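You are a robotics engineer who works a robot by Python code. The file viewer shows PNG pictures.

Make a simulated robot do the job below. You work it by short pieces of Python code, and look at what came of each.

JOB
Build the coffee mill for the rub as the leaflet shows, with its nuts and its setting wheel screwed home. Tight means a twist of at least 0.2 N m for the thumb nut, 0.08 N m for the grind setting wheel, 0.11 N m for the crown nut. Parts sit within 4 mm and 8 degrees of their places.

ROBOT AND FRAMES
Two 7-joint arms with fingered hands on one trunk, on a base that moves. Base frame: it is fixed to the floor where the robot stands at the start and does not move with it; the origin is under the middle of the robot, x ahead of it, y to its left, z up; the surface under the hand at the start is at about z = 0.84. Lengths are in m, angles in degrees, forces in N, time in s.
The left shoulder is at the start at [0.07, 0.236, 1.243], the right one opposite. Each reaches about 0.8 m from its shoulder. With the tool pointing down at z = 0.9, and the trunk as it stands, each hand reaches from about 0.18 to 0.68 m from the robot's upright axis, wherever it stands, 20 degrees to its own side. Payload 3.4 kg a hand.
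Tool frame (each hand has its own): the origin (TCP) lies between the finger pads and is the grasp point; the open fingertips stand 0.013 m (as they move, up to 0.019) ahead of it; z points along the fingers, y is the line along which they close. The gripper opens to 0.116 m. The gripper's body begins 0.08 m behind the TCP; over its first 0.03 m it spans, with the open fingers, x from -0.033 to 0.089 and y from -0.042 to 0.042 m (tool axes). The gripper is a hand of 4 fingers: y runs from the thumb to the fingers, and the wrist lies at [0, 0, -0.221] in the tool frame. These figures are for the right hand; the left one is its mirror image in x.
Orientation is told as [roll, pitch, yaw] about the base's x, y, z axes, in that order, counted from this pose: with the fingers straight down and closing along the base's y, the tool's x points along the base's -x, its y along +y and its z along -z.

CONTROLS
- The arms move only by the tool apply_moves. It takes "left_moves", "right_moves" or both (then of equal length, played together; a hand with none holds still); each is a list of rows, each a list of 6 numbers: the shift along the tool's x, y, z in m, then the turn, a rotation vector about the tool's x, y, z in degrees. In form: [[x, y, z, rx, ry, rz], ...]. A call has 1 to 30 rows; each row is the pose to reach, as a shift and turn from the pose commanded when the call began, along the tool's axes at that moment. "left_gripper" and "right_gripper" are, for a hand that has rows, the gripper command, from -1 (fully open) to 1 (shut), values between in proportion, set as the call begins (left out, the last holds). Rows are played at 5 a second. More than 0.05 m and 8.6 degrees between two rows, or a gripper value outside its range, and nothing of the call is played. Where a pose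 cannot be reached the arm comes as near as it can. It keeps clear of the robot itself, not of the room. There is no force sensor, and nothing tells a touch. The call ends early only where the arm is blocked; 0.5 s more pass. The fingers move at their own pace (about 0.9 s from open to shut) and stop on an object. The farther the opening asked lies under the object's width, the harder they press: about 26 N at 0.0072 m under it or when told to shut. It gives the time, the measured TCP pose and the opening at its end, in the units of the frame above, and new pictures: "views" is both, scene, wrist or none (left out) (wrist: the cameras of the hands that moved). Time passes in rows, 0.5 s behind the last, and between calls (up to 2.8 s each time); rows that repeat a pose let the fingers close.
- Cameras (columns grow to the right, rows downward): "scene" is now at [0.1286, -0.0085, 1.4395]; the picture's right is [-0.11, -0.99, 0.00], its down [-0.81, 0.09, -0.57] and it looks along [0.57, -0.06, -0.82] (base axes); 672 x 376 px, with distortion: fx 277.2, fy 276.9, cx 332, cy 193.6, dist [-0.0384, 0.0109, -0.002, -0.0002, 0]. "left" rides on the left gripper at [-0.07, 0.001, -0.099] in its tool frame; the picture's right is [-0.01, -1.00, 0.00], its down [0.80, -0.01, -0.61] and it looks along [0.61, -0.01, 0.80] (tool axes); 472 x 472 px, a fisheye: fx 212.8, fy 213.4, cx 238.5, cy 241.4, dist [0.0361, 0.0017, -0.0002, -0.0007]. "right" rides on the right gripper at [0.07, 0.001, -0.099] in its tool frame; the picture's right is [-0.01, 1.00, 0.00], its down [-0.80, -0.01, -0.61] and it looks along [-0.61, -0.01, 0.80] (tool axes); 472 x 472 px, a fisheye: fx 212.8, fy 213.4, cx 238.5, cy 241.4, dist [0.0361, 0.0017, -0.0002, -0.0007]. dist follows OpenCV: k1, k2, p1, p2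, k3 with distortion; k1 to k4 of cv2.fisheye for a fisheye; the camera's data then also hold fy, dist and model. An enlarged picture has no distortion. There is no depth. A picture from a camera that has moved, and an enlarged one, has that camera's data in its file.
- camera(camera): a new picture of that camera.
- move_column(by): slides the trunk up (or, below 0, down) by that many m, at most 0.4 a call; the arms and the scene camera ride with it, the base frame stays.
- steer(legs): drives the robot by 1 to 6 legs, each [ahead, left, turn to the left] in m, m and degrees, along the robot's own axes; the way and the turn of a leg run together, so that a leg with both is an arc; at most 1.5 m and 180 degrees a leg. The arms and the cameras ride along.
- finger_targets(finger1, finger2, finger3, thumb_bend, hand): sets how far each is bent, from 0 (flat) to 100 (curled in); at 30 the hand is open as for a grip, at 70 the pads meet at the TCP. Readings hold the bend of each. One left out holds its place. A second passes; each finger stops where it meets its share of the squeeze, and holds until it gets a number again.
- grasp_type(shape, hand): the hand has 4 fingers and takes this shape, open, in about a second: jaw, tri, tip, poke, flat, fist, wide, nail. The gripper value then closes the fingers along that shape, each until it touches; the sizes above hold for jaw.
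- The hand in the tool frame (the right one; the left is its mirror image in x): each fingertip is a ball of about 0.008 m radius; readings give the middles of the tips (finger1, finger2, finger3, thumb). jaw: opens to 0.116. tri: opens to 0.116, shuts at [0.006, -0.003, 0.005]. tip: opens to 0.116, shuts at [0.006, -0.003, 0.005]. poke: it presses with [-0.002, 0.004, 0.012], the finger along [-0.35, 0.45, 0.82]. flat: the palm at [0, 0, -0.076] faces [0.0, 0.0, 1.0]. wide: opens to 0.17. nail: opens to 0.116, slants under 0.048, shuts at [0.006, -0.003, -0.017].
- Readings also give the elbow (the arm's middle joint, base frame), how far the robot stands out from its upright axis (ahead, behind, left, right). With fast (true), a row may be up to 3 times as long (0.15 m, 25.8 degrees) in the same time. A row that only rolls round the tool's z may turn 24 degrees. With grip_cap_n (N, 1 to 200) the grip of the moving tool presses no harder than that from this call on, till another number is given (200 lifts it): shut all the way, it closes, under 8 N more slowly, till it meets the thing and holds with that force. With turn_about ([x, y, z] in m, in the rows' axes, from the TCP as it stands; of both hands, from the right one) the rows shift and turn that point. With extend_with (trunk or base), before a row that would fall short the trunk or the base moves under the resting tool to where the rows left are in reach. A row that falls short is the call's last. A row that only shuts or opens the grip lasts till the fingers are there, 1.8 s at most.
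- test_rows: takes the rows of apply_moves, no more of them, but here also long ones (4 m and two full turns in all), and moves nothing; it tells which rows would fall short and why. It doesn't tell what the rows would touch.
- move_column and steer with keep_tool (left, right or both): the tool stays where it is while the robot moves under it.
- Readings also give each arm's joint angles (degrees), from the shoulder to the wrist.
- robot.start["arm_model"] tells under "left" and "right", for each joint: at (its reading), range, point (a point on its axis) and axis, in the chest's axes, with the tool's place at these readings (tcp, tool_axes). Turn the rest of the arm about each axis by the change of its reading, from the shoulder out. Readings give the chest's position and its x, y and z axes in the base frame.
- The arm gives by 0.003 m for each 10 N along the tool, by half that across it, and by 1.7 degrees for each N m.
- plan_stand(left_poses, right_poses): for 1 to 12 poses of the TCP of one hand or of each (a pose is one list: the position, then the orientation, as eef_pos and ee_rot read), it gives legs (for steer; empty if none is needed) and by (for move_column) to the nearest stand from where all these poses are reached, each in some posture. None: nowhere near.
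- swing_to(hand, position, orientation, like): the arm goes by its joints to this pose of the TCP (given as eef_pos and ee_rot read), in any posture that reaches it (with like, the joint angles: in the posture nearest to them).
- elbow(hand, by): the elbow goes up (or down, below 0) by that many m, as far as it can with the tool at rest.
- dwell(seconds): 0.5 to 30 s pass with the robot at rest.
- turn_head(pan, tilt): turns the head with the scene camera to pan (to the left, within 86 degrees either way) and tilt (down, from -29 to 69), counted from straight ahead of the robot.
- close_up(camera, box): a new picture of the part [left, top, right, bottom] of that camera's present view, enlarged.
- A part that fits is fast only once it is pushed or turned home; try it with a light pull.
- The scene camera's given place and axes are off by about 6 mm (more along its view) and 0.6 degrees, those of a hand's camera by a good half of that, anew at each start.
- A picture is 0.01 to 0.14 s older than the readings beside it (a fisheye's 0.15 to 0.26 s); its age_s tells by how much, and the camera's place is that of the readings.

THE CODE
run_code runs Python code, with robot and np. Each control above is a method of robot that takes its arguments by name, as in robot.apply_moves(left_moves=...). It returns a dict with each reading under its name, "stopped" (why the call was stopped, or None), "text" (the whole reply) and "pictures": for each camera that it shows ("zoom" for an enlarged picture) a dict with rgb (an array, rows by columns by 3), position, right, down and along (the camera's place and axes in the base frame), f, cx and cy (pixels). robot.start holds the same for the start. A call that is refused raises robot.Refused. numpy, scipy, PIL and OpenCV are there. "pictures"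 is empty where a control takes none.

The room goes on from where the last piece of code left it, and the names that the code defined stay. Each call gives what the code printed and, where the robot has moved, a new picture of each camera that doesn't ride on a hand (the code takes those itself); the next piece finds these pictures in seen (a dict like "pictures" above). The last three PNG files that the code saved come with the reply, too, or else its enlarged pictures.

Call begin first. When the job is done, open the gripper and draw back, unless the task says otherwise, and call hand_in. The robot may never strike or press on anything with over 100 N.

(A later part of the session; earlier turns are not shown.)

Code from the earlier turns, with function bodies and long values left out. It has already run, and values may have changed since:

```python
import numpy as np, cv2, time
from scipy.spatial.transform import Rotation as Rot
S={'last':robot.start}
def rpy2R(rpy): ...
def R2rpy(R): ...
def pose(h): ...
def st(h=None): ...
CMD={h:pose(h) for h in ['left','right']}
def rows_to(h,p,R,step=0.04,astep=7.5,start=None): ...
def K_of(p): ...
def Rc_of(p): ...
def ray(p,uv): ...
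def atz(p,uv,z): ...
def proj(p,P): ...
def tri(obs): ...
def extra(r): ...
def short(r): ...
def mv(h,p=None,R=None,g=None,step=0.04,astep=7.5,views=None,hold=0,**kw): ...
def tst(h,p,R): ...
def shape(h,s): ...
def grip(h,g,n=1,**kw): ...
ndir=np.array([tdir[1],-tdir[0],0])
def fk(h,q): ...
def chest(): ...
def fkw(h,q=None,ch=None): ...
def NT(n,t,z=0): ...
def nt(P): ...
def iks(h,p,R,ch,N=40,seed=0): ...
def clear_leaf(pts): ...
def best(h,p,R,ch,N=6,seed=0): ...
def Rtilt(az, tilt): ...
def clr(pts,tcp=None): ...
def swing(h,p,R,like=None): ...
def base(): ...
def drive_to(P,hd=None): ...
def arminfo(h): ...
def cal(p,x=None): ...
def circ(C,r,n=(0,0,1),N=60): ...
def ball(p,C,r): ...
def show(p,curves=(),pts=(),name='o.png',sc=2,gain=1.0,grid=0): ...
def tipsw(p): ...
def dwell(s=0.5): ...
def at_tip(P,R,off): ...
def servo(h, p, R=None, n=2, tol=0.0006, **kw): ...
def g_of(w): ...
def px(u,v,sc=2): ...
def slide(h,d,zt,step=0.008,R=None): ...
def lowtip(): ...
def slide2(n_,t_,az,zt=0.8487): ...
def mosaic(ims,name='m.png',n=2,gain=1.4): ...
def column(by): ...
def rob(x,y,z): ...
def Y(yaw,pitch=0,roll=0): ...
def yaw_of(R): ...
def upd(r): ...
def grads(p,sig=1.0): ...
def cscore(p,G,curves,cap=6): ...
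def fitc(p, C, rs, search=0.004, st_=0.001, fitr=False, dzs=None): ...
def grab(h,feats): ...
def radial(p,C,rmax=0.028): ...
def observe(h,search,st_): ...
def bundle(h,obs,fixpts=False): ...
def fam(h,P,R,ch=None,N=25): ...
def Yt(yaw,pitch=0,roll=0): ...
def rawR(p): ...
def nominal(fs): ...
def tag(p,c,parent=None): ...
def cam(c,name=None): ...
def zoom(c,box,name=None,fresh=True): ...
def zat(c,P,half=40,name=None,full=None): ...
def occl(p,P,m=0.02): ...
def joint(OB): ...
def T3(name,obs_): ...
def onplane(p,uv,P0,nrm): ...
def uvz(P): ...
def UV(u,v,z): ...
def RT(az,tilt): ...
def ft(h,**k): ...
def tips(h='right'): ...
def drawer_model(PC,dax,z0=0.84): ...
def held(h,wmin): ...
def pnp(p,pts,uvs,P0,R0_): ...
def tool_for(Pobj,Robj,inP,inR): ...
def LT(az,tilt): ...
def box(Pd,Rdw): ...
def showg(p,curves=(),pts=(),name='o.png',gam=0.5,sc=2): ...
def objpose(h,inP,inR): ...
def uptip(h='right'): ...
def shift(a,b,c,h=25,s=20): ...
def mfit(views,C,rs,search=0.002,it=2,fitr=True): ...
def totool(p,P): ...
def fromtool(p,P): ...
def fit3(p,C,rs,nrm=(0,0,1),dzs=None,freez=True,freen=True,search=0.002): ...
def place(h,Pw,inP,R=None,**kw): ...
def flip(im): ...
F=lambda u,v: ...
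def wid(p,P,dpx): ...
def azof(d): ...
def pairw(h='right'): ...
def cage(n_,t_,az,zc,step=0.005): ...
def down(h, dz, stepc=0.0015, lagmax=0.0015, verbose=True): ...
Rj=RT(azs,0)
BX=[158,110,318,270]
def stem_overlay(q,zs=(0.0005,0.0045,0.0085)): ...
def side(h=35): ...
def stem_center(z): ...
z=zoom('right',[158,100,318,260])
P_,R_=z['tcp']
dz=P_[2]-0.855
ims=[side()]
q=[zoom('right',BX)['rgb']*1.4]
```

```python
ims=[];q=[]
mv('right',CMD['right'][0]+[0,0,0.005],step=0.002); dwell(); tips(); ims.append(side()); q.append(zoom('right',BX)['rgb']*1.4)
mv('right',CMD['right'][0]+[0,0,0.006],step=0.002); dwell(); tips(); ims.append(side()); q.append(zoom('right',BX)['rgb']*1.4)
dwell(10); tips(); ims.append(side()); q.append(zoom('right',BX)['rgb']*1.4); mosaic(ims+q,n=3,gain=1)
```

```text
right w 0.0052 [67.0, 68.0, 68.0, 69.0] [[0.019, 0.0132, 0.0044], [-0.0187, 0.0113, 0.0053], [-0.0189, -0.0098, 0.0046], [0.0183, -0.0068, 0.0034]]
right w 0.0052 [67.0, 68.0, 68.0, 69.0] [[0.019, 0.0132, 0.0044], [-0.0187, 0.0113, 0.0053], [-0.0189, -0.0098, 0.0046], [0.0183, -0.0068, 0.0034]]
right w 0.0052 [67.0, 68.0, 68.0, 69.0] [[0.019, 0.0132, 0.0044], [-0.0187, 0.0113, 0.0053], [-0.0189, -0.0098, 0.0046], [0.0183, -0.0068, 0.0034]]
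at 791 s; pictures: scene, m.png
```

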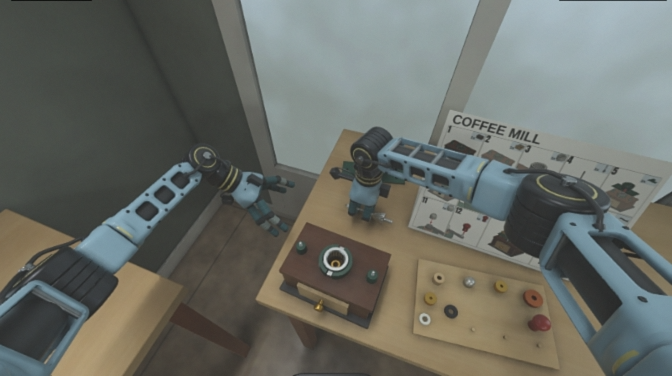

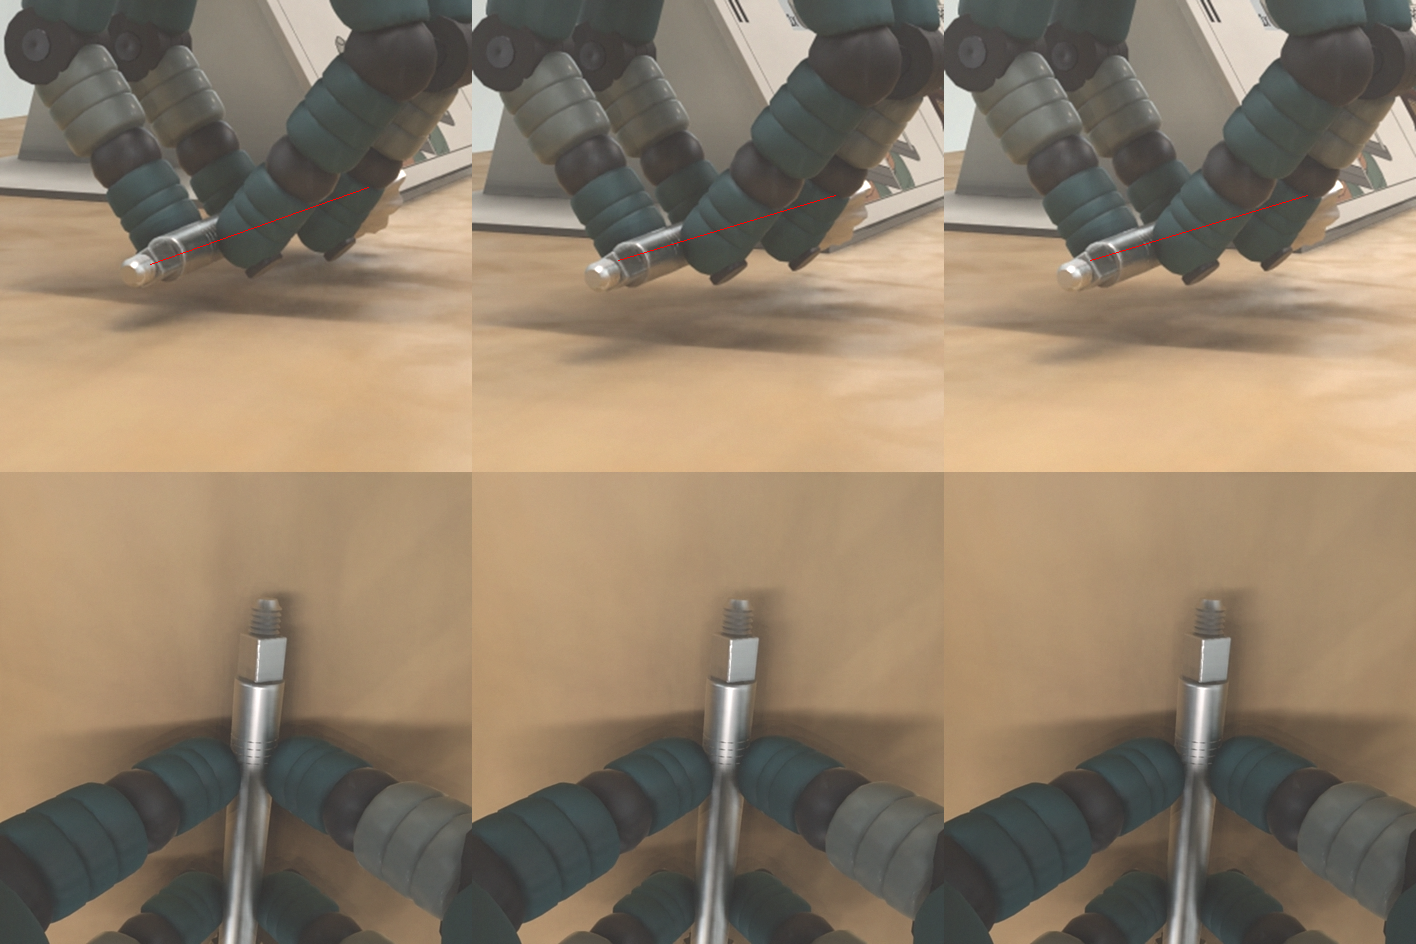

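```python
mv('left',NT(0.52,0.56,1.0),Y(95,20))
STUB=np.array([-0.0795,-0.003,0.003])
def spac(): t=np.array(S['last']['right_fingertips']); return np.round([t[0,1]-t[3,1],t[1,1]-t[2,1]],4)
def chk(lim=0.016):
    s_=spac()
    if s_.min()<lim: raise RuntimeError(f'slipping {s_}')
def carry(Pstub,R,step=0.008,astep=3):
    mv('right',at_tip(Pstub,R,STUB),R,step=step,astep=astep); chk()
Pst=CMD['right'][0]+CMD['right'][1]@STUB; print(nt(Pst))
q=[]
carry(NT(0.635,0.27,0.872),RT(72,15)); carry(NT(0.635,0.29,0.868),RT(70,40)); dwell(); print(spac()); arminfo('right'); q.append(zoom('right',BX)['rgb'])
carry(NT(0.635,0.31,0.872),RT(70,65)); dwell(); print(spac()); arminfo('right'); q.append(zoom('right',BX)['rgb'])
mosaic(q)
for n_,t_,hd,zc in [(0.12,0.20,-1,1.26),(0.0,0.25,-1,1.26),(-0.05,0.25,-11,1.26),(-0.05,0.25,-1,1.2)]:
    ch=(NT(n_,t_,zc),Rot.from_euler('z',hd,degrees=True).as_matrix())
    for z_ in (0.905,0.98): print(n_,t_,hd,zc,z_,[x for x in fam('right',at_tip(UV(0,0,z_),RT(51,90),STUB),RT(51,90),ch,12) if x[1][5]>0][:1])
```

```text
[0.6474 0.2306 0.8635]
[0.0211 0.0211]
tcp [0.6597 0.3449 0.9208] wrist [0.6097 0.2106 1.093 ] elbow [ 0.5117 -0.0716  1.1534] clr 0.158 [59.6, 40.3, -81.7, 95.7, -120.1, 41.2, -81.1]
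[0.0211 0.0211]
tcp [0.6502 0.3373 0.9452] wrist [0.5775 0.1487 1.0378] elbow [ 0.4678 -0.1223  1.1242] clr 0.157 [43.0, 49.2, -73.7, 102.0, -135.4, 11.6, -77.2]
0.12 0.2 -1 1.26 0.905 [(19, array([-38.,  14., -29., 125.,   2.,   4.,  81.]), array([ 0.1471, -0.0967,  1.0314]))]
0.12 0.2 -1 1.26 0.98 [(4, array([ 19.,  50., -80., 140., 117.,  53.,  -2.]), array([ 0.3933, -0.1566,  1.0762]))]
0.0 0.25 -1 1.26 0.905 [(26, array([ 39.,  60., -92., 118., 104.,  46.,  37.]), array([ 0.3143, -0.1236,  1.1341]))]
0.0 0.25 -1 1.26 0.98 [(12, array([ -21.,   26.,  -14.,  132., -149.,   13., -102.]), array([ 0.1237, -0.0777,  1.0183]))]
-0.05 0.25 -11 1.26 0.905 [(26, array([  -7.,    3.,  -13.,  103.,  -99.,   28., -169.]), array([0.0513, 0.0216, 0.9854]))]
-0.05 0.25 -11 1.26 0.98 [(29, array([  66.,   51., -102.,  115.,  121.,   36.,   36.]), array([ 0.2637, -0.1317,  1.1765]))]
-0.05 0.25 -1 1.2 0.905 [(23, array([  74.,   62., -117.,  121.,  117.,   47.,   42.]), array([ 0.3051, -0.1159,  1.1456]))]
-0.05 0.25 -1 1.2 0.98 [(12, array([ 65.,  71., -94., 132., 134.,  36.,  25.]), array([ 0.2787, -0.1454,  1.1481]))]
at 801 s; pictures: scene, m.png
```

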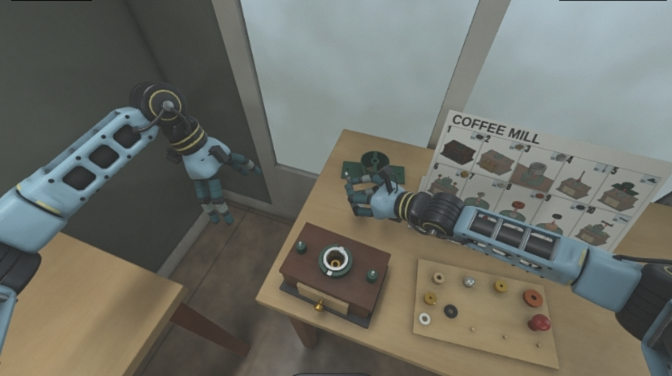

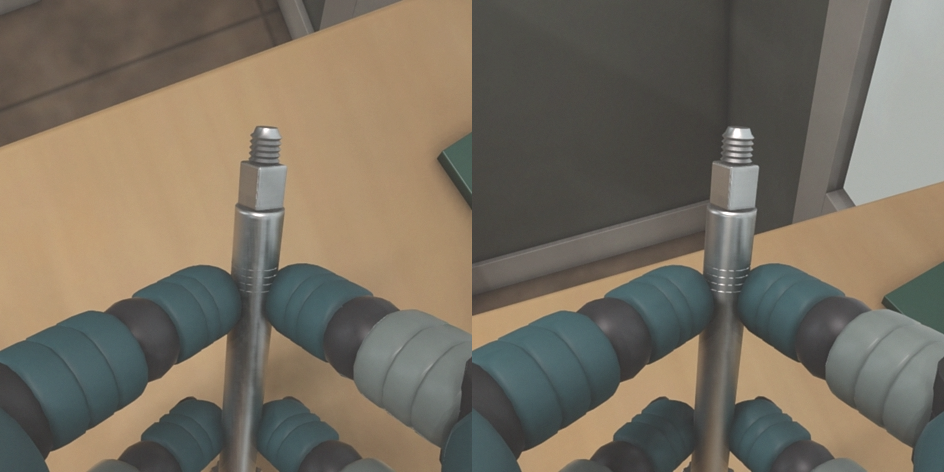

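```python
carry(NT(0.635,0.30,0.93),RT(68,65),step=0.01); dwell(); print(spac()); arminfo('right')
Rf=RT(51,90)
t=robot.test_rows(right_moves=rows_to('right',at_tip(NT(0.64,0.268,0.985),Rf,STUB),Rf,0.01,2)[:30]); print(t['text'])
```

```text
[0.0211 0.0211]
tcp [0.6507 0.3261 1.0026] wrist [0.5715 0.1403 1.0979] elbow [ 0.465  -0.1422  1.1408] clr 0.192 [43.4, 54.3, -67.0, 112.2, -136.2, 20.4, -72.1]
every row is in reach
right fingertips at the last pose, as now bent (base frame): [[0.704, 0.005, 1.083], [0.703, 0.008, 1.045], [0.692, 0.026, 1.045], [0.692, 0.023, 1.083]]
at 803 s; pictures: scene
```

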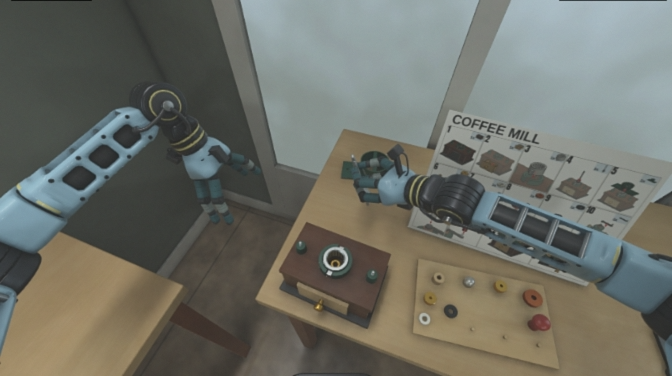

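```python
carry(NT(0.638,0.284,0.96),RT(60,77),step=0.008,astep=2); arminfo('right')
carry(NT(0.64,0.268,0.985),Rf,step=0.008,astep=2); dwell(); print(spac()); arminfo('right')
q=[zoom('right',BX)['rgb']]
drive_to(NT(-0.045,0.25)); dwell(); chk(); print(spac()); arminfo('right'); q.append(zoom('right',BX)['rgb']); mosaic(q)
print(uvz(pose('right')[0]+pose('right')[1]@STUB), nt(pose('left')[0]))
t=robot.test_rows(right_moves=rows_to('right',at_tip(UV(0,0,0.905),Rf,STUB),Rf,0.01,2)[:30]); print(t['text'])
```

```text
tcp [0.6509 0.2945 1.0366] wrist [0.5393 0.1074 1.0878] elbow [ 0.3973 -0.1624  1.0889] clr 0.215 [12.0, 50.8, -36.9, 120.2, -153.2, 17.7, -69.3]
[0.0203 0.0211]
tcp [0.6413 0.2628 1.0639] wrist [0.499  0.0922 1.0633] elbow [ 0.3021 -0.1386  1.0341] clr 0.237 [-11.6, 34.0, -17.0, 125.1, -159.4, 10.3, -82.6]
base [0.0574, 0.2505, -0.7] [-0.0365  0.2544  0.    ] None {}
[0.0203 0.0211]
tcp [0.4789 0.3144 1.0626] wrist [0.3362 0.1428 1.0645] elbow [ 0.1393 -0.0881  1.0353] clr 0.378 [-11.6, 34.0, -17.0, 125.1, -159.4, 10.3, -82.6]
[0.008  0.0013 0.9831] [0.3542 0.6084 1.0023]
every row is in reach
right fingertips at the last pose, as now bent (base frame): [[0.562, 0.113, 1.003], [0.561, 0.116, 0.965], [0.551, 0.134, 0.965], [0.551, 0.13, 1.003]]
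at 812 s; pictures: scene, m.png
```

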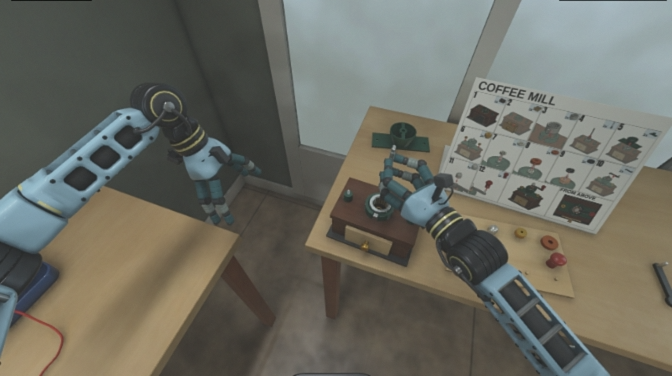

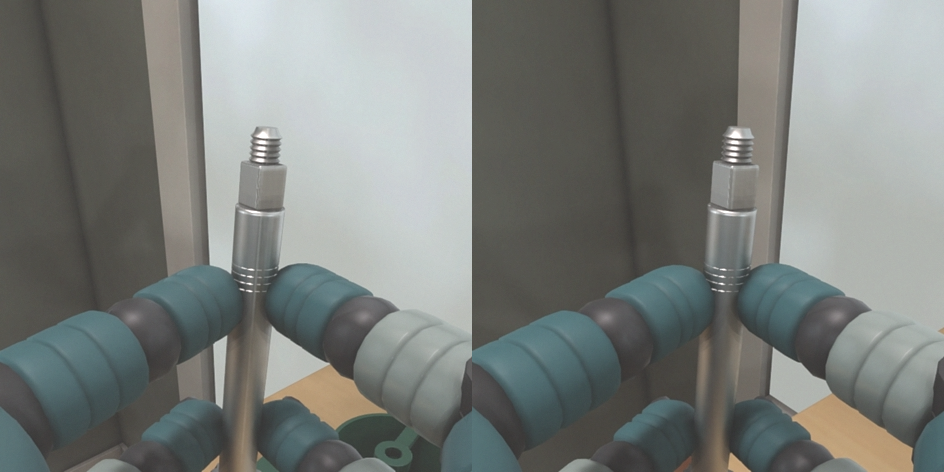

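```python
mv('left',NT(0.34,0.44,1.0),Y(135,40)); dwell(0.7); st('left')
P_,R_=pose('right'); TOPP=np.array([0.0535,0.0045,0.005])
fl=cam('left'); fr=cam('right')
La=zat('left',P_+R_@STUB+[0,0,0.0],42,None,fl); Lb=zat('left',P_+R_@TOPP-[0,0,0.01],30,None,fl)
Ra=zat('right',P_+R_@STUB,40,None,fr); Rb=zat('right',P_+R_@TOPP-[0,0,0.01],40,None,fr)
mosaic([show(q,[],[P_+R_@STUB,P_+R_@TOPP],name=None,sc=1,gain=1.4) for q in (La,Lb,Ra,Rb)],gain=1)
```

```text
left [0.4733, 0.2883, 0.9968] [-0.1, 40.2, 113.8] w 0.116 jaw bend [30.0, 30.0, 30.0, 30.0] J [34.5, 49.1, -51.2, 127.0, -119.5, 62.6, 86.6]
t 814.2 stopped None chest [0.0563, 0.2489, 1.2664] base [0.0574, 0.2505, -0.7]
at 814 s; pictures: scene, m.png
```

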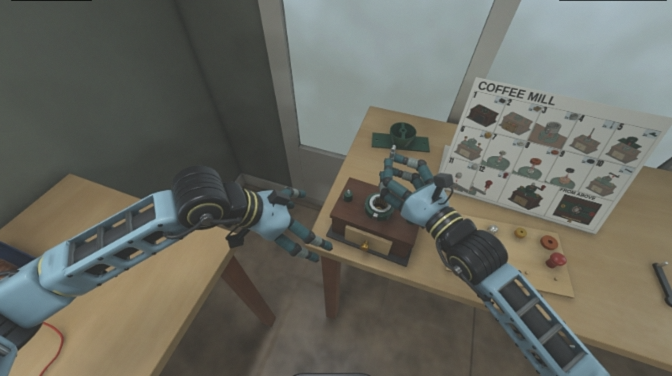

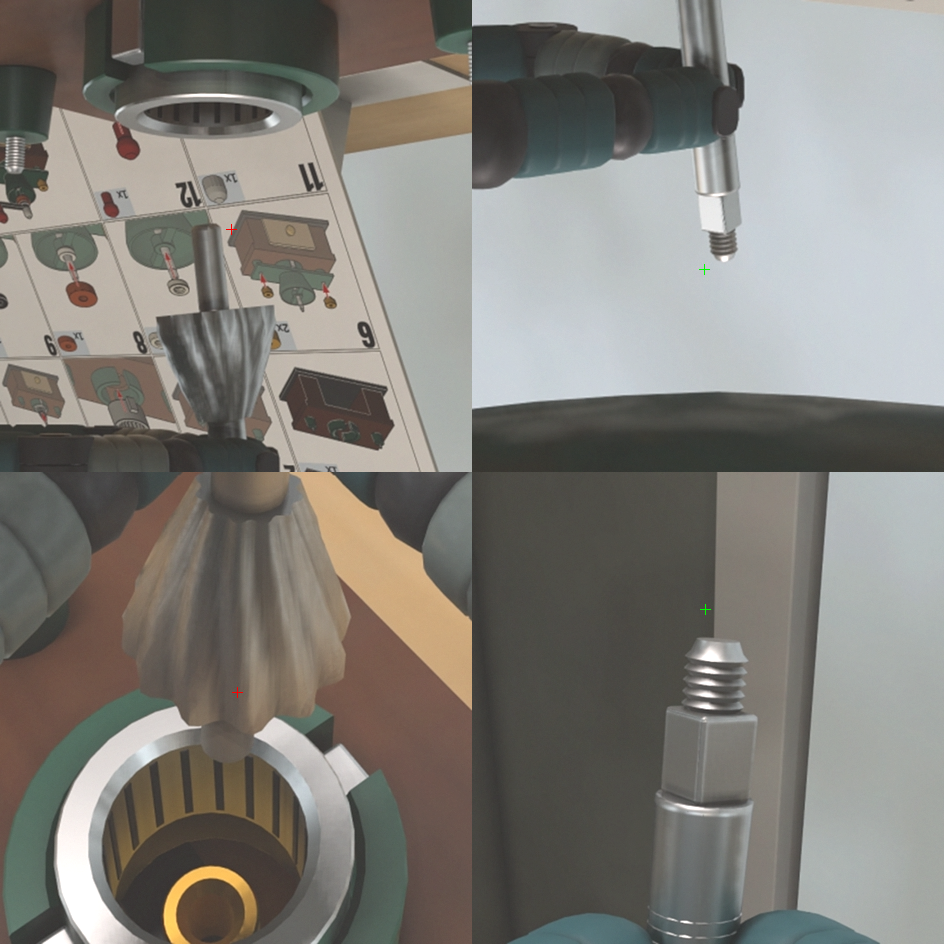

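```python
b_=T3('stub',[(La,(206,225)),(Ra,(227,262))]); t_=T3('top',[(Lb,(253,261)),(Rb,(246,170))])
STUB=totool(Ra,b_); TOPP=totool(Rb,t_); print(STUB,TOPP,np.linalg.norm(t_-b_))
a_in=(TOPP-STUB)/np.linalg.norm(TOPP-STUB)
def plumb(R,a_in):
    a=R@a_in; v=np.cross(a,[0,0,1]); return Rot.from_rotvec(v/np.linalg.norm(v)*np.arcsin(np.linalg.norm(v))).as_matrix()@R
# square: corner seen at 699 between 665 and 756
print('square',np.degrees(np.arctan((57-34)/91)))
Rf=plumb(RT(55,90),a_in); print(R2rpy(Rf))
mv('right',at_tip(UV(0,0,0.962),Rf,STUB),Rf,step=0.006,astep=1.5); print(servo('right',at_tip(UV(0,0,0.962),Rf,STUB))); print(spac()); arminfo('right')
def look_shaft():
    P_,R_=pose('right'); fl=cam('left'); fr=cam('right')
    La=zat('left',UV(0,0,0.965),40,None,fl); Lb=zat('left',P_+R_@TOPP-[0,0,0.02],30,None,fl); Ra=zat('right',UV(0,0,0.95),40,None,fr)
    g=[np.array([UV(0,0,0.926),UV(0,0,1.11)]),circ(UV(0,0,0.955),0.0244),circ(UV(0,0,0.926),0.0087)]
    mosaic([show(q,g,[P_+R_@STUB,P_+R_@TOPP],name=None,sc=1,gain=1.4) for q in (La,Lb,Ra)],n=3,gain=1); return La,Lb,Ra
La,Lb,Ra=look_shaft()
```

```text
stub [0.4729 0.314  0.9823] [0.1, 0.1]
top [0.4889 0.3179 1.1138] [0.97, 0.97]
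[-0.0797 -0.0044 -0.004 ] [0.0517 0.0058 0.0088] 0.13245792950748805
square 14.184294248270813
[141.578   82.9002  -4.482 ]
[-0.0002  0.001  -0.001 ]
[0.0203 0.0211]
tcp [0.4663 0.3166 1.0408] wrist [0.3384 0.1354 1.0203] elbow [ 0.156  -0.1072  1.0488] clr 0.354 [-9.6, 40.4, -24.4, 118.1, -143.0, -6.5, -100.5]
at 819 s; pictures: scene, m.png
```

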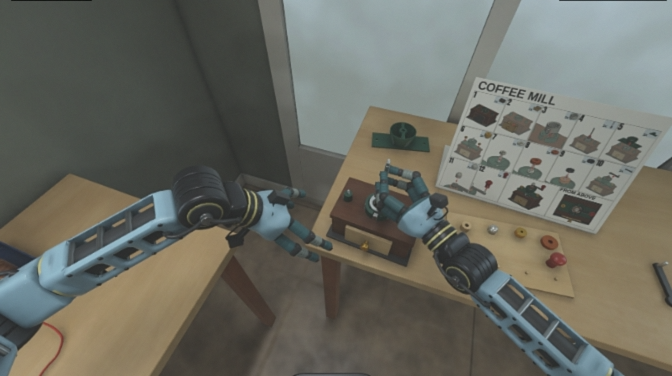

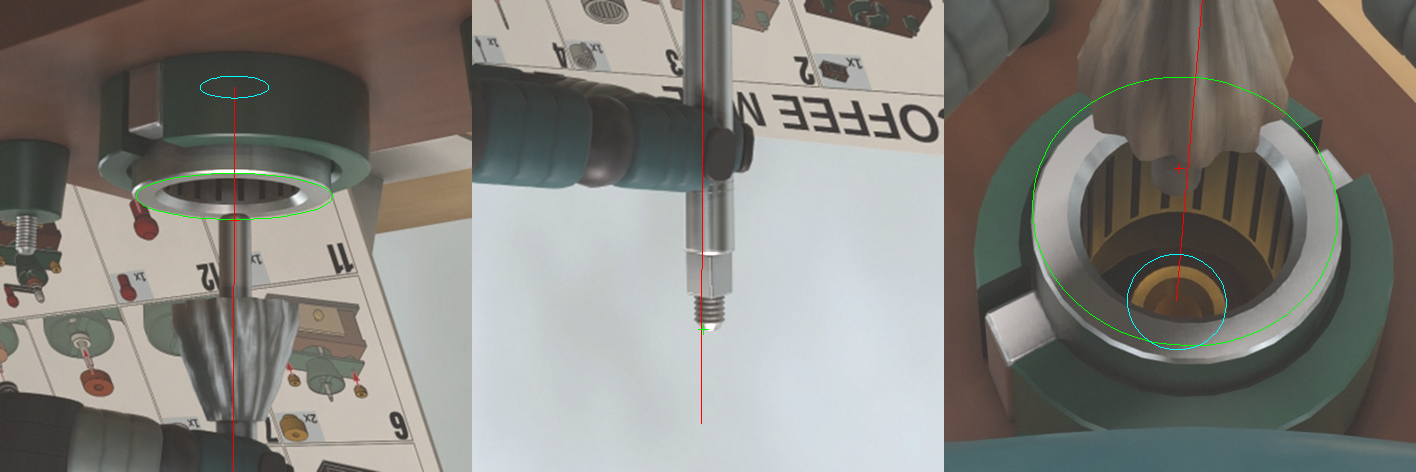

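```python
ry=Rf[:,1]*[1,1,0]; ry/=np.linalg.norm(ry)
mv('right',CMD['right'][0]+0.002*ry-[0,0,0.018],step=0.004); dwell(0.7); print(spac(),uvz(pose('right')[0]+pose('right')[1]@STUB))
La,Lb,Ra=look_shaft()
```

```text
[0.0203 0.0211] [0.0012 0.0004 0.9436]
at 821 s; pictures: scene, m.png
```

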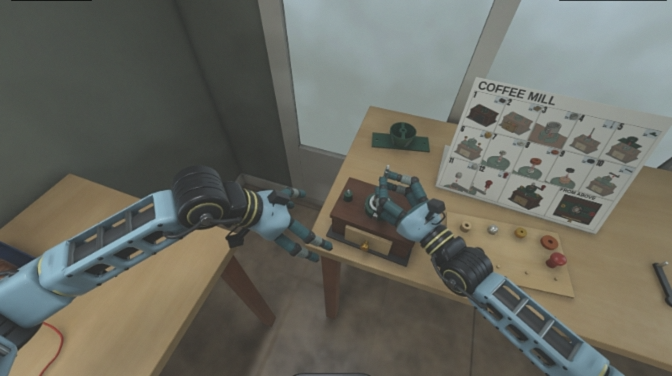

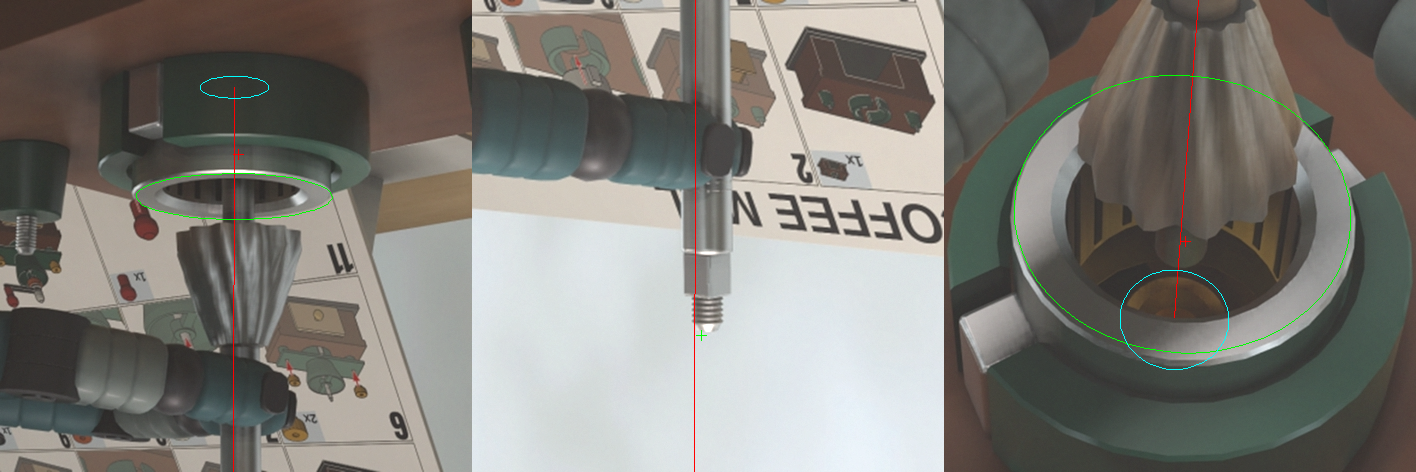

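```python
fw=Rot.from_euler('z',55,degrees=True).apply(ndir)
Pc=CMD['right'][0]+CMD['right'][1]@STUB
Rf=Rot.from_rotvec(np.cross(fw,[0,0,1])*np.radians(0.7)).as_matrix()@Rf
mv('right',at_tip(Pc-0.001*fw,Rf,STUB),Rf)
mv('right',CMD['right'][0]-[0,0,0.012],step=0.003)
lag=down('right',0.020,0.002,0.002); print(spac(),uvz(pose('right')[0]+pose('right')[1]@STUB))
dwell(); La,Lb,Ra=look_shaft()
```

```text
z 1.0091 lag 0.9;  z 1.0074 lag 1.2;  z 1.0049 lag 0.7;  z 1.0034 lag 1.2;  z 1.0020 lag 1.8;  z 1.0003 lag 2.1;
[0.0203 0.0211] [ 0.0004 -0.0002  0.9205]
at 827 s; pictures: scene, m.png
```

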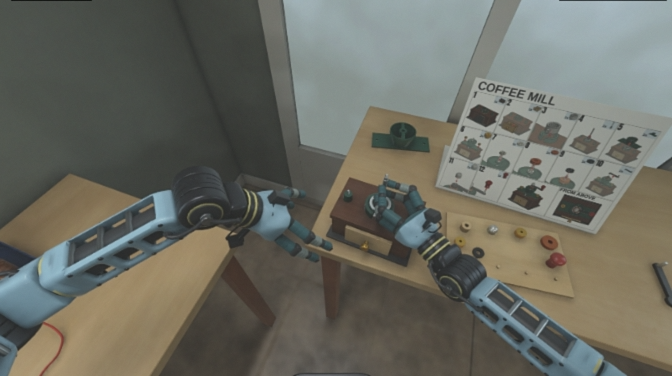

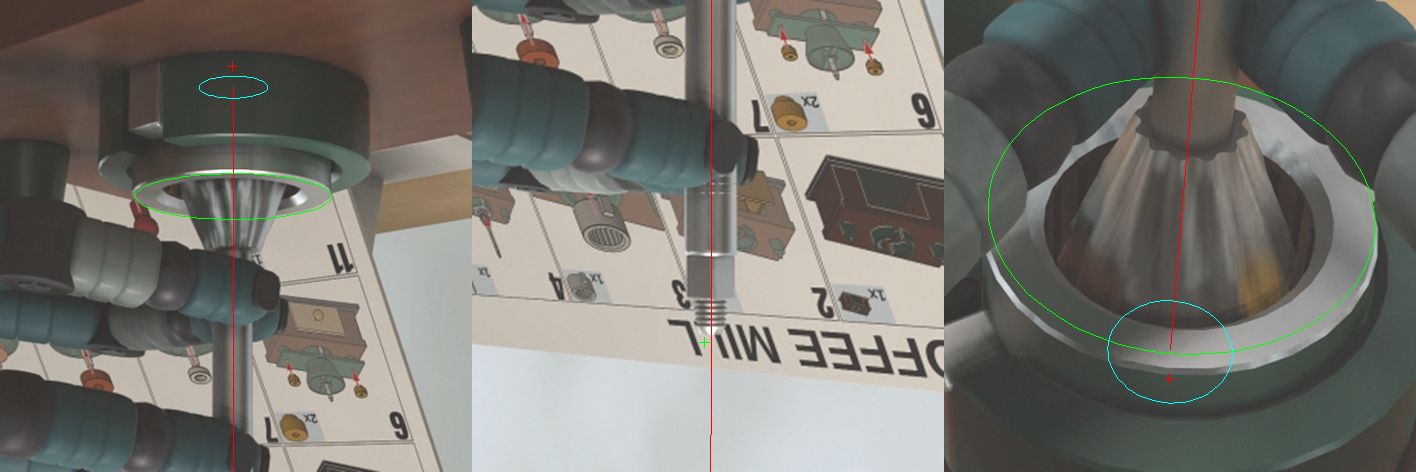

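```python
lag=down('right',0.010,0.002,0.002); print(spac(),uvz(pose('right')[0]+pose('right')[1]@STUB))
dwell(); La,Lb,Ra=look_shaft(); zat('scene',UV(0,-0.03,0.96),40,'s.png')
```

```text
z 0.9970 lag -1.0;  z 0.9949 lag -1.1;  z 0.9926 lag -1.4;  z 0.9912 lag -0.8;  z 0.9900 lag 0.0;
[0.0203 0.0211] [-0.0001 -0.001   0.9102]
at 831 s; pictures: scene, m.png, s.png
```

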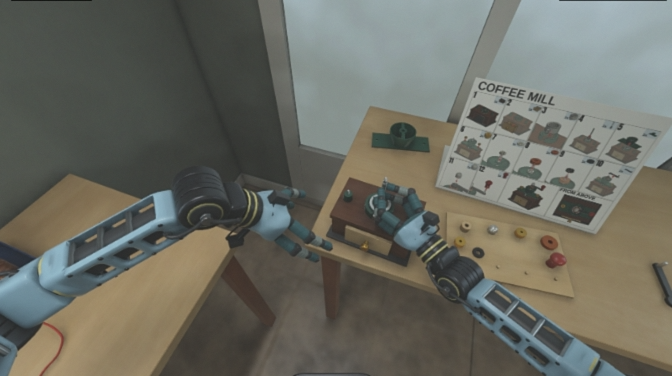

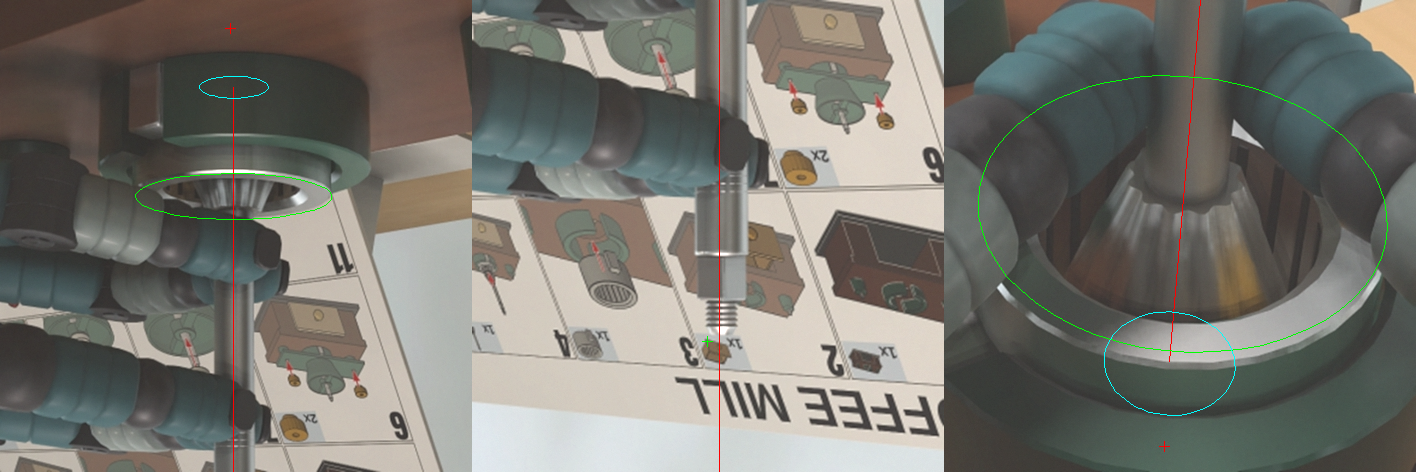

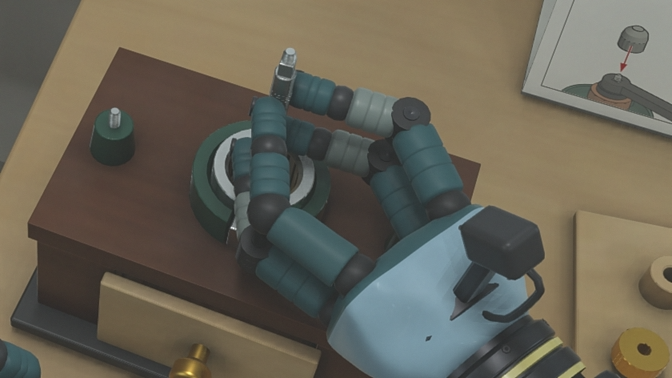

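```python
fl=cam('left'); u,v=proj(fl,UV(0,0,1.03)); BL_=[u-30,v-30,u+30,v+30]; q0=zoom('left',BL_)
grip('right',g_of(0.026),4); dwell(); q1=zoom('left',BL_)
mv('right',CMD['right'][0]+[0,0,0.015],step=0.005); mv('right',CMD['right'][0]-0.05*fw+[0,0,0.01],step=0.01); dwell(0.7)
fl=cam('left'); Lb=zat('left',UV(0,0,1.03),30,None,fl); La=zat('left',UV(0,0,0.965),40,None,fl); Rb=zat('right',UV(0,0,1.03),40)
g=[np.array([UV(0,0,0.926),UV(0,0,1.11)]),circ(UV(0,0,0.955),0.0244)]
mosaic([q0['rgb']*1.3,q1['rgb']*1.3]+[show(q,g,[UV(0,0,1.038)],name=None,sc=1,gain=1.4) for q in (La,Lb,Rb)],n=3,gain=1)
```

```text
at 837 s; pictures: scene, m.png
```

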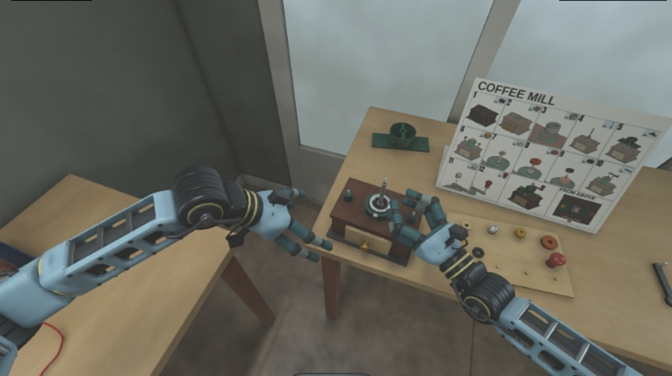

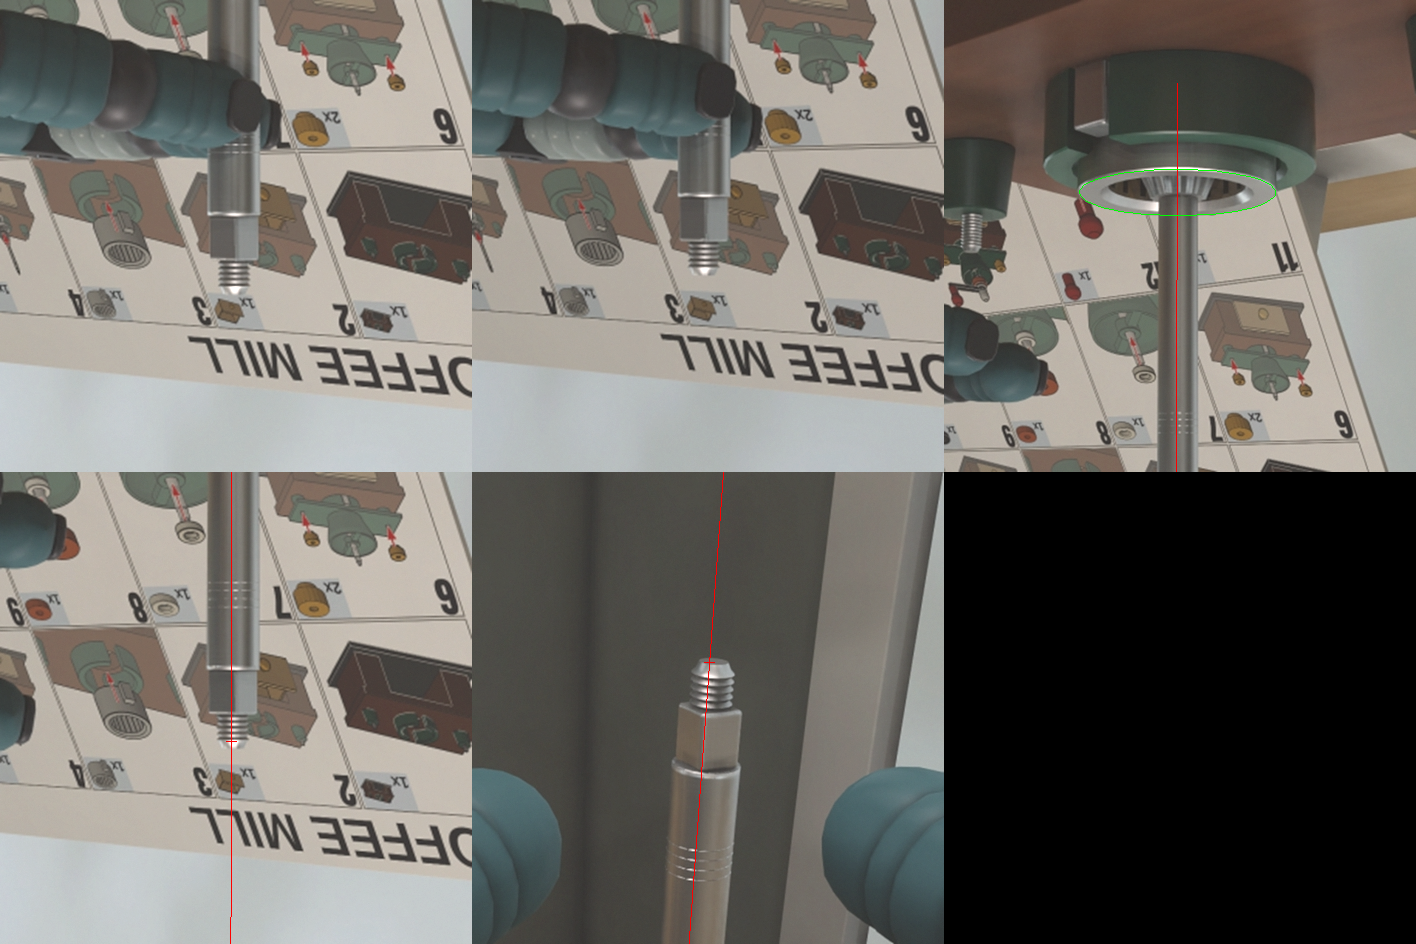

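```python
mv('right',CMD['right'][0]-0.05*fw+[0,0,0.07],step=0.02); arminfo('right')
mv('right',NT(0.40,0.10,1.06),RT(55,45)); arminfo('right')
mv('right',NT(0.38,-0.02,1.08),Y(200)); arminfo('right'); mv('right',None,Y(120),g=-1)
mv('left',NT(0.33,0.50,1.10),Y(90)); st()
print(robot.plan_stand(left_poses=[list(map(float,np.r_[NT(0.83,0.33,0.87),R2rpy(Y(90))])),list(map(float,np.r_[NT(0.83,0.33,1.10),R2rpy(Y(90))]))])['text'])
for n_,t_,hd,zc in [(0.28,0.10,-21,1.27),(0.25,0.12,-31,1.27)]:
    ch=(NT(n_,t_,zc),Rot.from_euler('z',hd,degrees=True).as_matrix())
    for P in [(0.83,0.33,0.87),(0.80,0.33,1.10),(0.62,0.33,1.10)]: print(n_,t_,P,[x for x in fam('left',NT(*P),Y(90),ch,10) if x[1][5]>0][:1])
```

```text
tcp [0.4104 0.2332 1.0842] wrist [0.2838 0.051  1.0602] elbow [ 0.1141 -0.1898  1.1386] clr 0.421 [-42.5, 57.6, -0.1, 135.9, -130.2, -17.1, -105.1]
STOPPED/SHORT None {'right hand out of reach, approached as far as the arm can': 'row 3 (row 3: joint 1, 4 at its end (1 is at the shoulder); short by 0.016 m and 6.0 degrees)', "right joints allow a turn about the tool's z of": [270.0, -110.0]}
Traceback (most recent call last):
  File "code118", line 3, in <module>
    mv('right',NT(0.40,0.10,1.06),RT(55,45)); arminfo('right')
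    ~~^^^^^^^^^^^^^^^^^^^^^^^^^^^^^^^^^^^^^^
  File "code11", line 21, in mv
    print('STOPPED/SHORT',r['stopped'],extra(r)); CMD[h]=pose(h); raise RuntimeError('move short')
                                                                  ^^^^^^^^^^^^^^^^^^^^^^^^^^^^^^^^
RuntimeError: move short
at 840 s; pictures: scene
```

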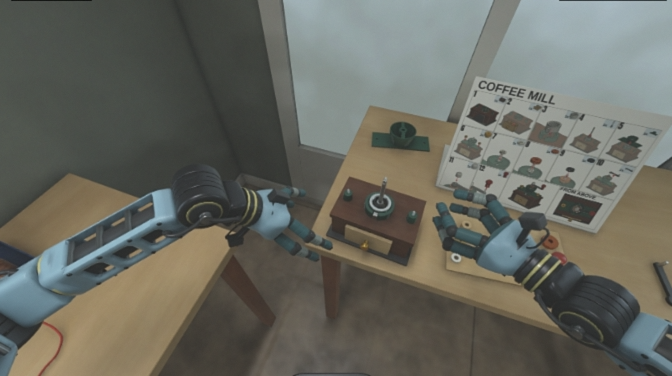

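```python
arminfo('right')
mv('left',NT(0.33,0.50,1.10),Y(90))
drive_to(NT(-0.18,0.15))
swing('right',rob(0.38,-0.30,1.12),Y(110),like=[60,70,-65,120,-95,90,30]); arminfo('right')
for n_,t_,hd,zc in [(0.28,0.10,-21,1.27),(0.25,0.12,-31,1.27)]:
    ch=(NT(n_,t_,zc),Rot.from_euler('z',hd,degrees=True).as_matrix())
    for P in [(0.83,0.33,0.87),(0.80,0.33,1.10),(0.62,0.33,1.10)]: print(n_,t_,P,[x for x in fam('left',NT(*P),Y(90),ch,10) if x[1][5]>0][:1])
```

```text
tcp [0.4073 0.1946 1.0756] wrist [0.2796 0.0142 1.1116] elbow [ 0.0927 -0.212   1.1941] clr 0.451 [-67.3, 59.9, 30.0, 144.1, -130.8, -3.2, -92.3]
base [-0.1177, 0.2057, -0.9] [-0.1838  0.1497  0.    ] None {}
tcp [ 0.2762 -0.0015  1.1196] wrist [ 0.2734 -0.0031  1.3434] elbow [ 0.139  -0.2603  1.2501] clr 0.573 [70.4, 75.8, -53.2, 124.3, -83.7, 107.1, 48.1]
0.28 0.1 (0.83, 0.33, 0.87) [(37, array([  81.,   32., -110.,   66.,  -87.,   64.,   34.]), array([0.5875, 0.4604, 1.2222]))]
0.28 0.1 (0.8, 0.33, 1.1) [(14, array([ 87.,  45., -77.,  88., -93., 101.,  42.]), array([0.5602, 0.5098, 1.2657]))]
0.28 0.1 (0.62, 0.33, 1.1) [(10, array([-17., 133.,  22., 134., -59.,  62.,  51.]), array([0.4278, 0.5295, 1.4485]))]
0.25 0.12 (0.83, 0.33, 0.87) [(43, array([  77.,   44., -104.,   70.,  -91.,   66.,   37.]), array([0.592 , 0.4734, 1.2168]))]
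0.25 0.12 (0.8, 0.33, 1.1) [(23, array([103.,  56., -99.,  91., -83.,  92.,  44.]), array([0.5625, 0.5204, 1.3058]))]
0.25 0.12 (0.62, 0.33, 1.1) [(7, array([ 115.,   81., -104.,  137.,  -80.,   94.,   65.]), array([0.467 , 0.5923, 1.2928]))]
at 849 s; pictures: scene
```

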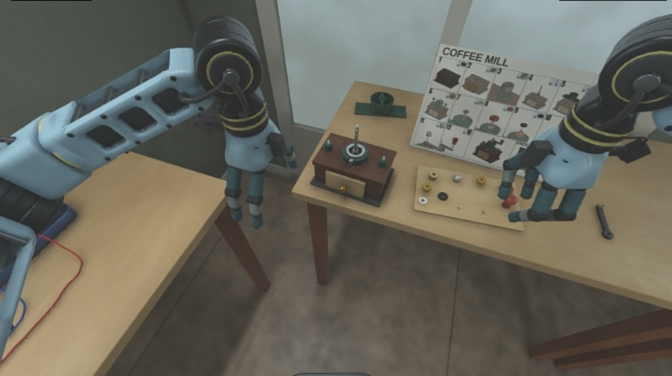

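```python
b,hd=base(); mv('left',rob(0.38,0.33,1.12),Y(110))
drive_to(NT(-0.10,0.10),-31); drive_to(NT(0.25,0.10)); print(nt(pose('left')[0]),yaw_of(pose('left')[1]))
BV=[]
for P,yw in [((0.79,0.30,0.98),90),((0.78,0.33,0.98),160)]:
    mv('left',NT(*P),Y(yw)); dwell(0.7); f=cam('left'); BV.append((f,zat('left',NT(0.83,0.33,0.87),80,None,f))); st('left')
show(BV[0][1],name='o1.png',gain=1.7); show(BV[1][1],name='o2.png',gain=1.7)
```

```text
base [-0.0571, 0.1322, -30.6] [-0.1008  0.1028  0.    ] None {}
base [0.2622, 0.01, -30.2] [0.2411 0.1036 0.    ] None {}
[0.671  0.3657 1.1205] 80.66000000000001
left [0.8431, -0.0047, 0.9806] [0.1, 0.0, 69.0] w 0.116 jaw bend [30.0, 30.0, 30.0, 30.0] J [71.0, 54.1, -75.6, 92.1, -101.0, 89.2, 45.8]
t 859.0 stopped None chest [0.2636, 0.0048, 1.2638] base [0.2622, 0.01, -30.2]
left [0.8445, 0.0257, 0.9825] [0.1, -0.2, 138.7] w 0.116 jaw bend [30.0, 30.0, 30.0, 30.0] J [68.2, 59.4, -72.7, 95.1, -100.9, 89.2, 113.1]
t 863.1 stopped None chest [0.2647, 0.0061, 1.2659] base [0.2622, 0.01, -30.2]
at 863 s; pictures: scene, o1.png, o2.png
```

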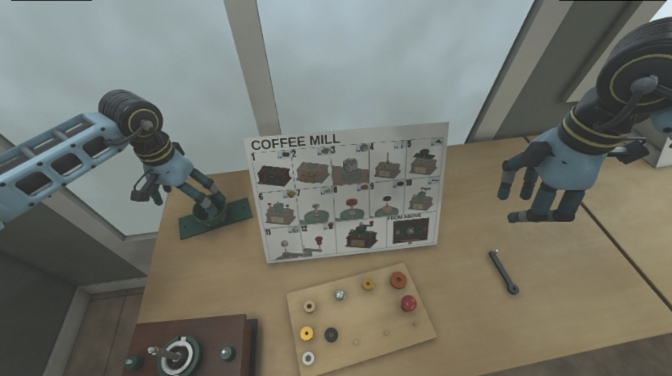

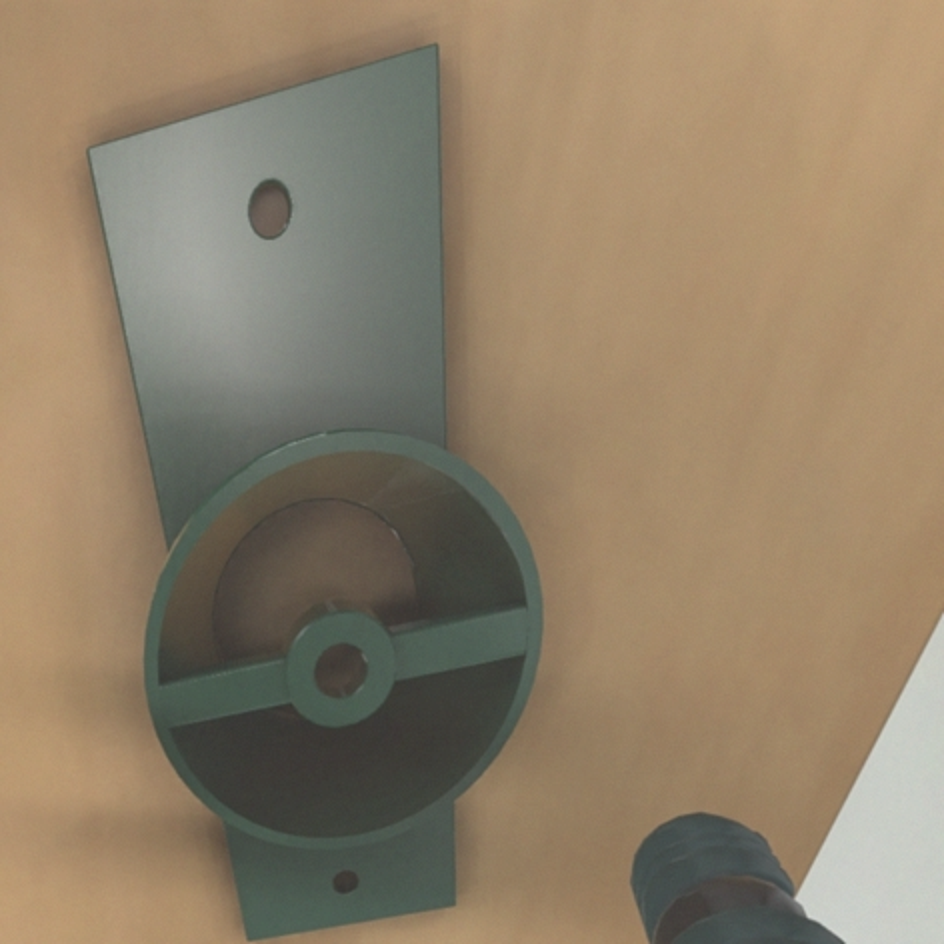

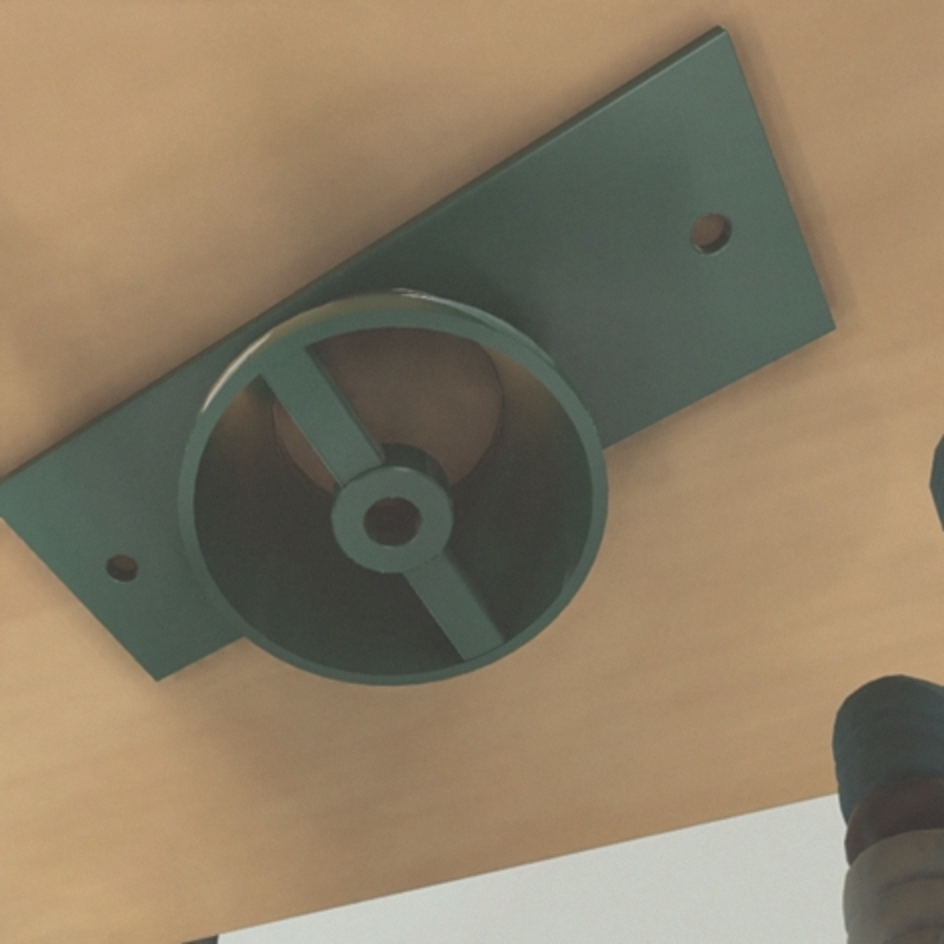

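```python
b0,b1=BV[0][1],BV[1][1]
HB=T3('hub',[(b0,px(341,669)),(b1,px(392,520))]); HL=T3('hole L',[(b0,px(270,209)),(b1,px(711,233))]); HR=T3('hole R',[(b0,px(345,882)),(b1,px(122,568))])
k1=T3('corner',[(b0,px(89,150)),(b1,px(723,32))]); k2=T3('corner',[(b0,px(438,45)),(b1,px(835,328))]); k3=T3('corner',[(b0,px(455,905)),(b1,px(157,681))])
print(np.linalg.norm(HL-HR),azof(HL-HR),np.linalg.norm(k1-k2),np.linalg.norm(k3-k2),nt((HL+HR)/2))
print(radial(b1,HB,0.05)); print(radial(b1,HL,0.008))
RIM=mfit([b0,b1],HB,[0.0385,0.0415]); 
c=atz(b1,px(388,405),0.845); print(radial(b0,np.array([RIM[0],RIM[1],0.845]),0.035))
show(b1,[circ(RIM,0.0415),circ(HB,0.0055),circ(HL,0.004),circ(HR,0.004)],name='o2.png',gain=1.7)
```

```text
hub [0.8167 0.3204 0.891 ] [0.26, 0.26]
hole L [0.7991 0.3974 0.8454] [0.39, 0.39]
hole R [0.8336 0.2434 0.8447] [0.08, 0.08]
corner [0.7629 0.4052 0.8451] [0.53, 0.53]
corner [0.8293 0.4205 0.844 ] [0.36, 0.36]
corner [0.8705 0.2354 0.8442] [0.01, 0.01]
0.15783232253601423 102.62624675672554 0.06820276726319822 0.18960887479643831 [0.8164 0.3204 0.845 ]
[(np.float64(0.0056), np.float64(1.07)), (np.float64(0.0121), np.float64(0.94)), (np.float64(0.0393), np.float64(0.93)), (np.float64(0.0424), np.float64(1.09))]
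[(np.float64(0.0039), np.float64(1.01)), (np.float64(0.0072), np.float64(0.08))]
uvz [0.3452 0.0226 0.8917] nt [0.8163 0.3205 0.8917] res [0.18, 0.18] r [0.0389 0.0419] sc [np.float64(1.0), np.float64(1.0)]
[(np.float64(0.0038), np.float64(0.35)), (np.float64(0.0084), np.float64(0.3)), (np.float64(0.0265), np.float64(0.32)), (np.float64(0.0275), np.float64(0.4))]
at 863 s; pictures: o2.png
```

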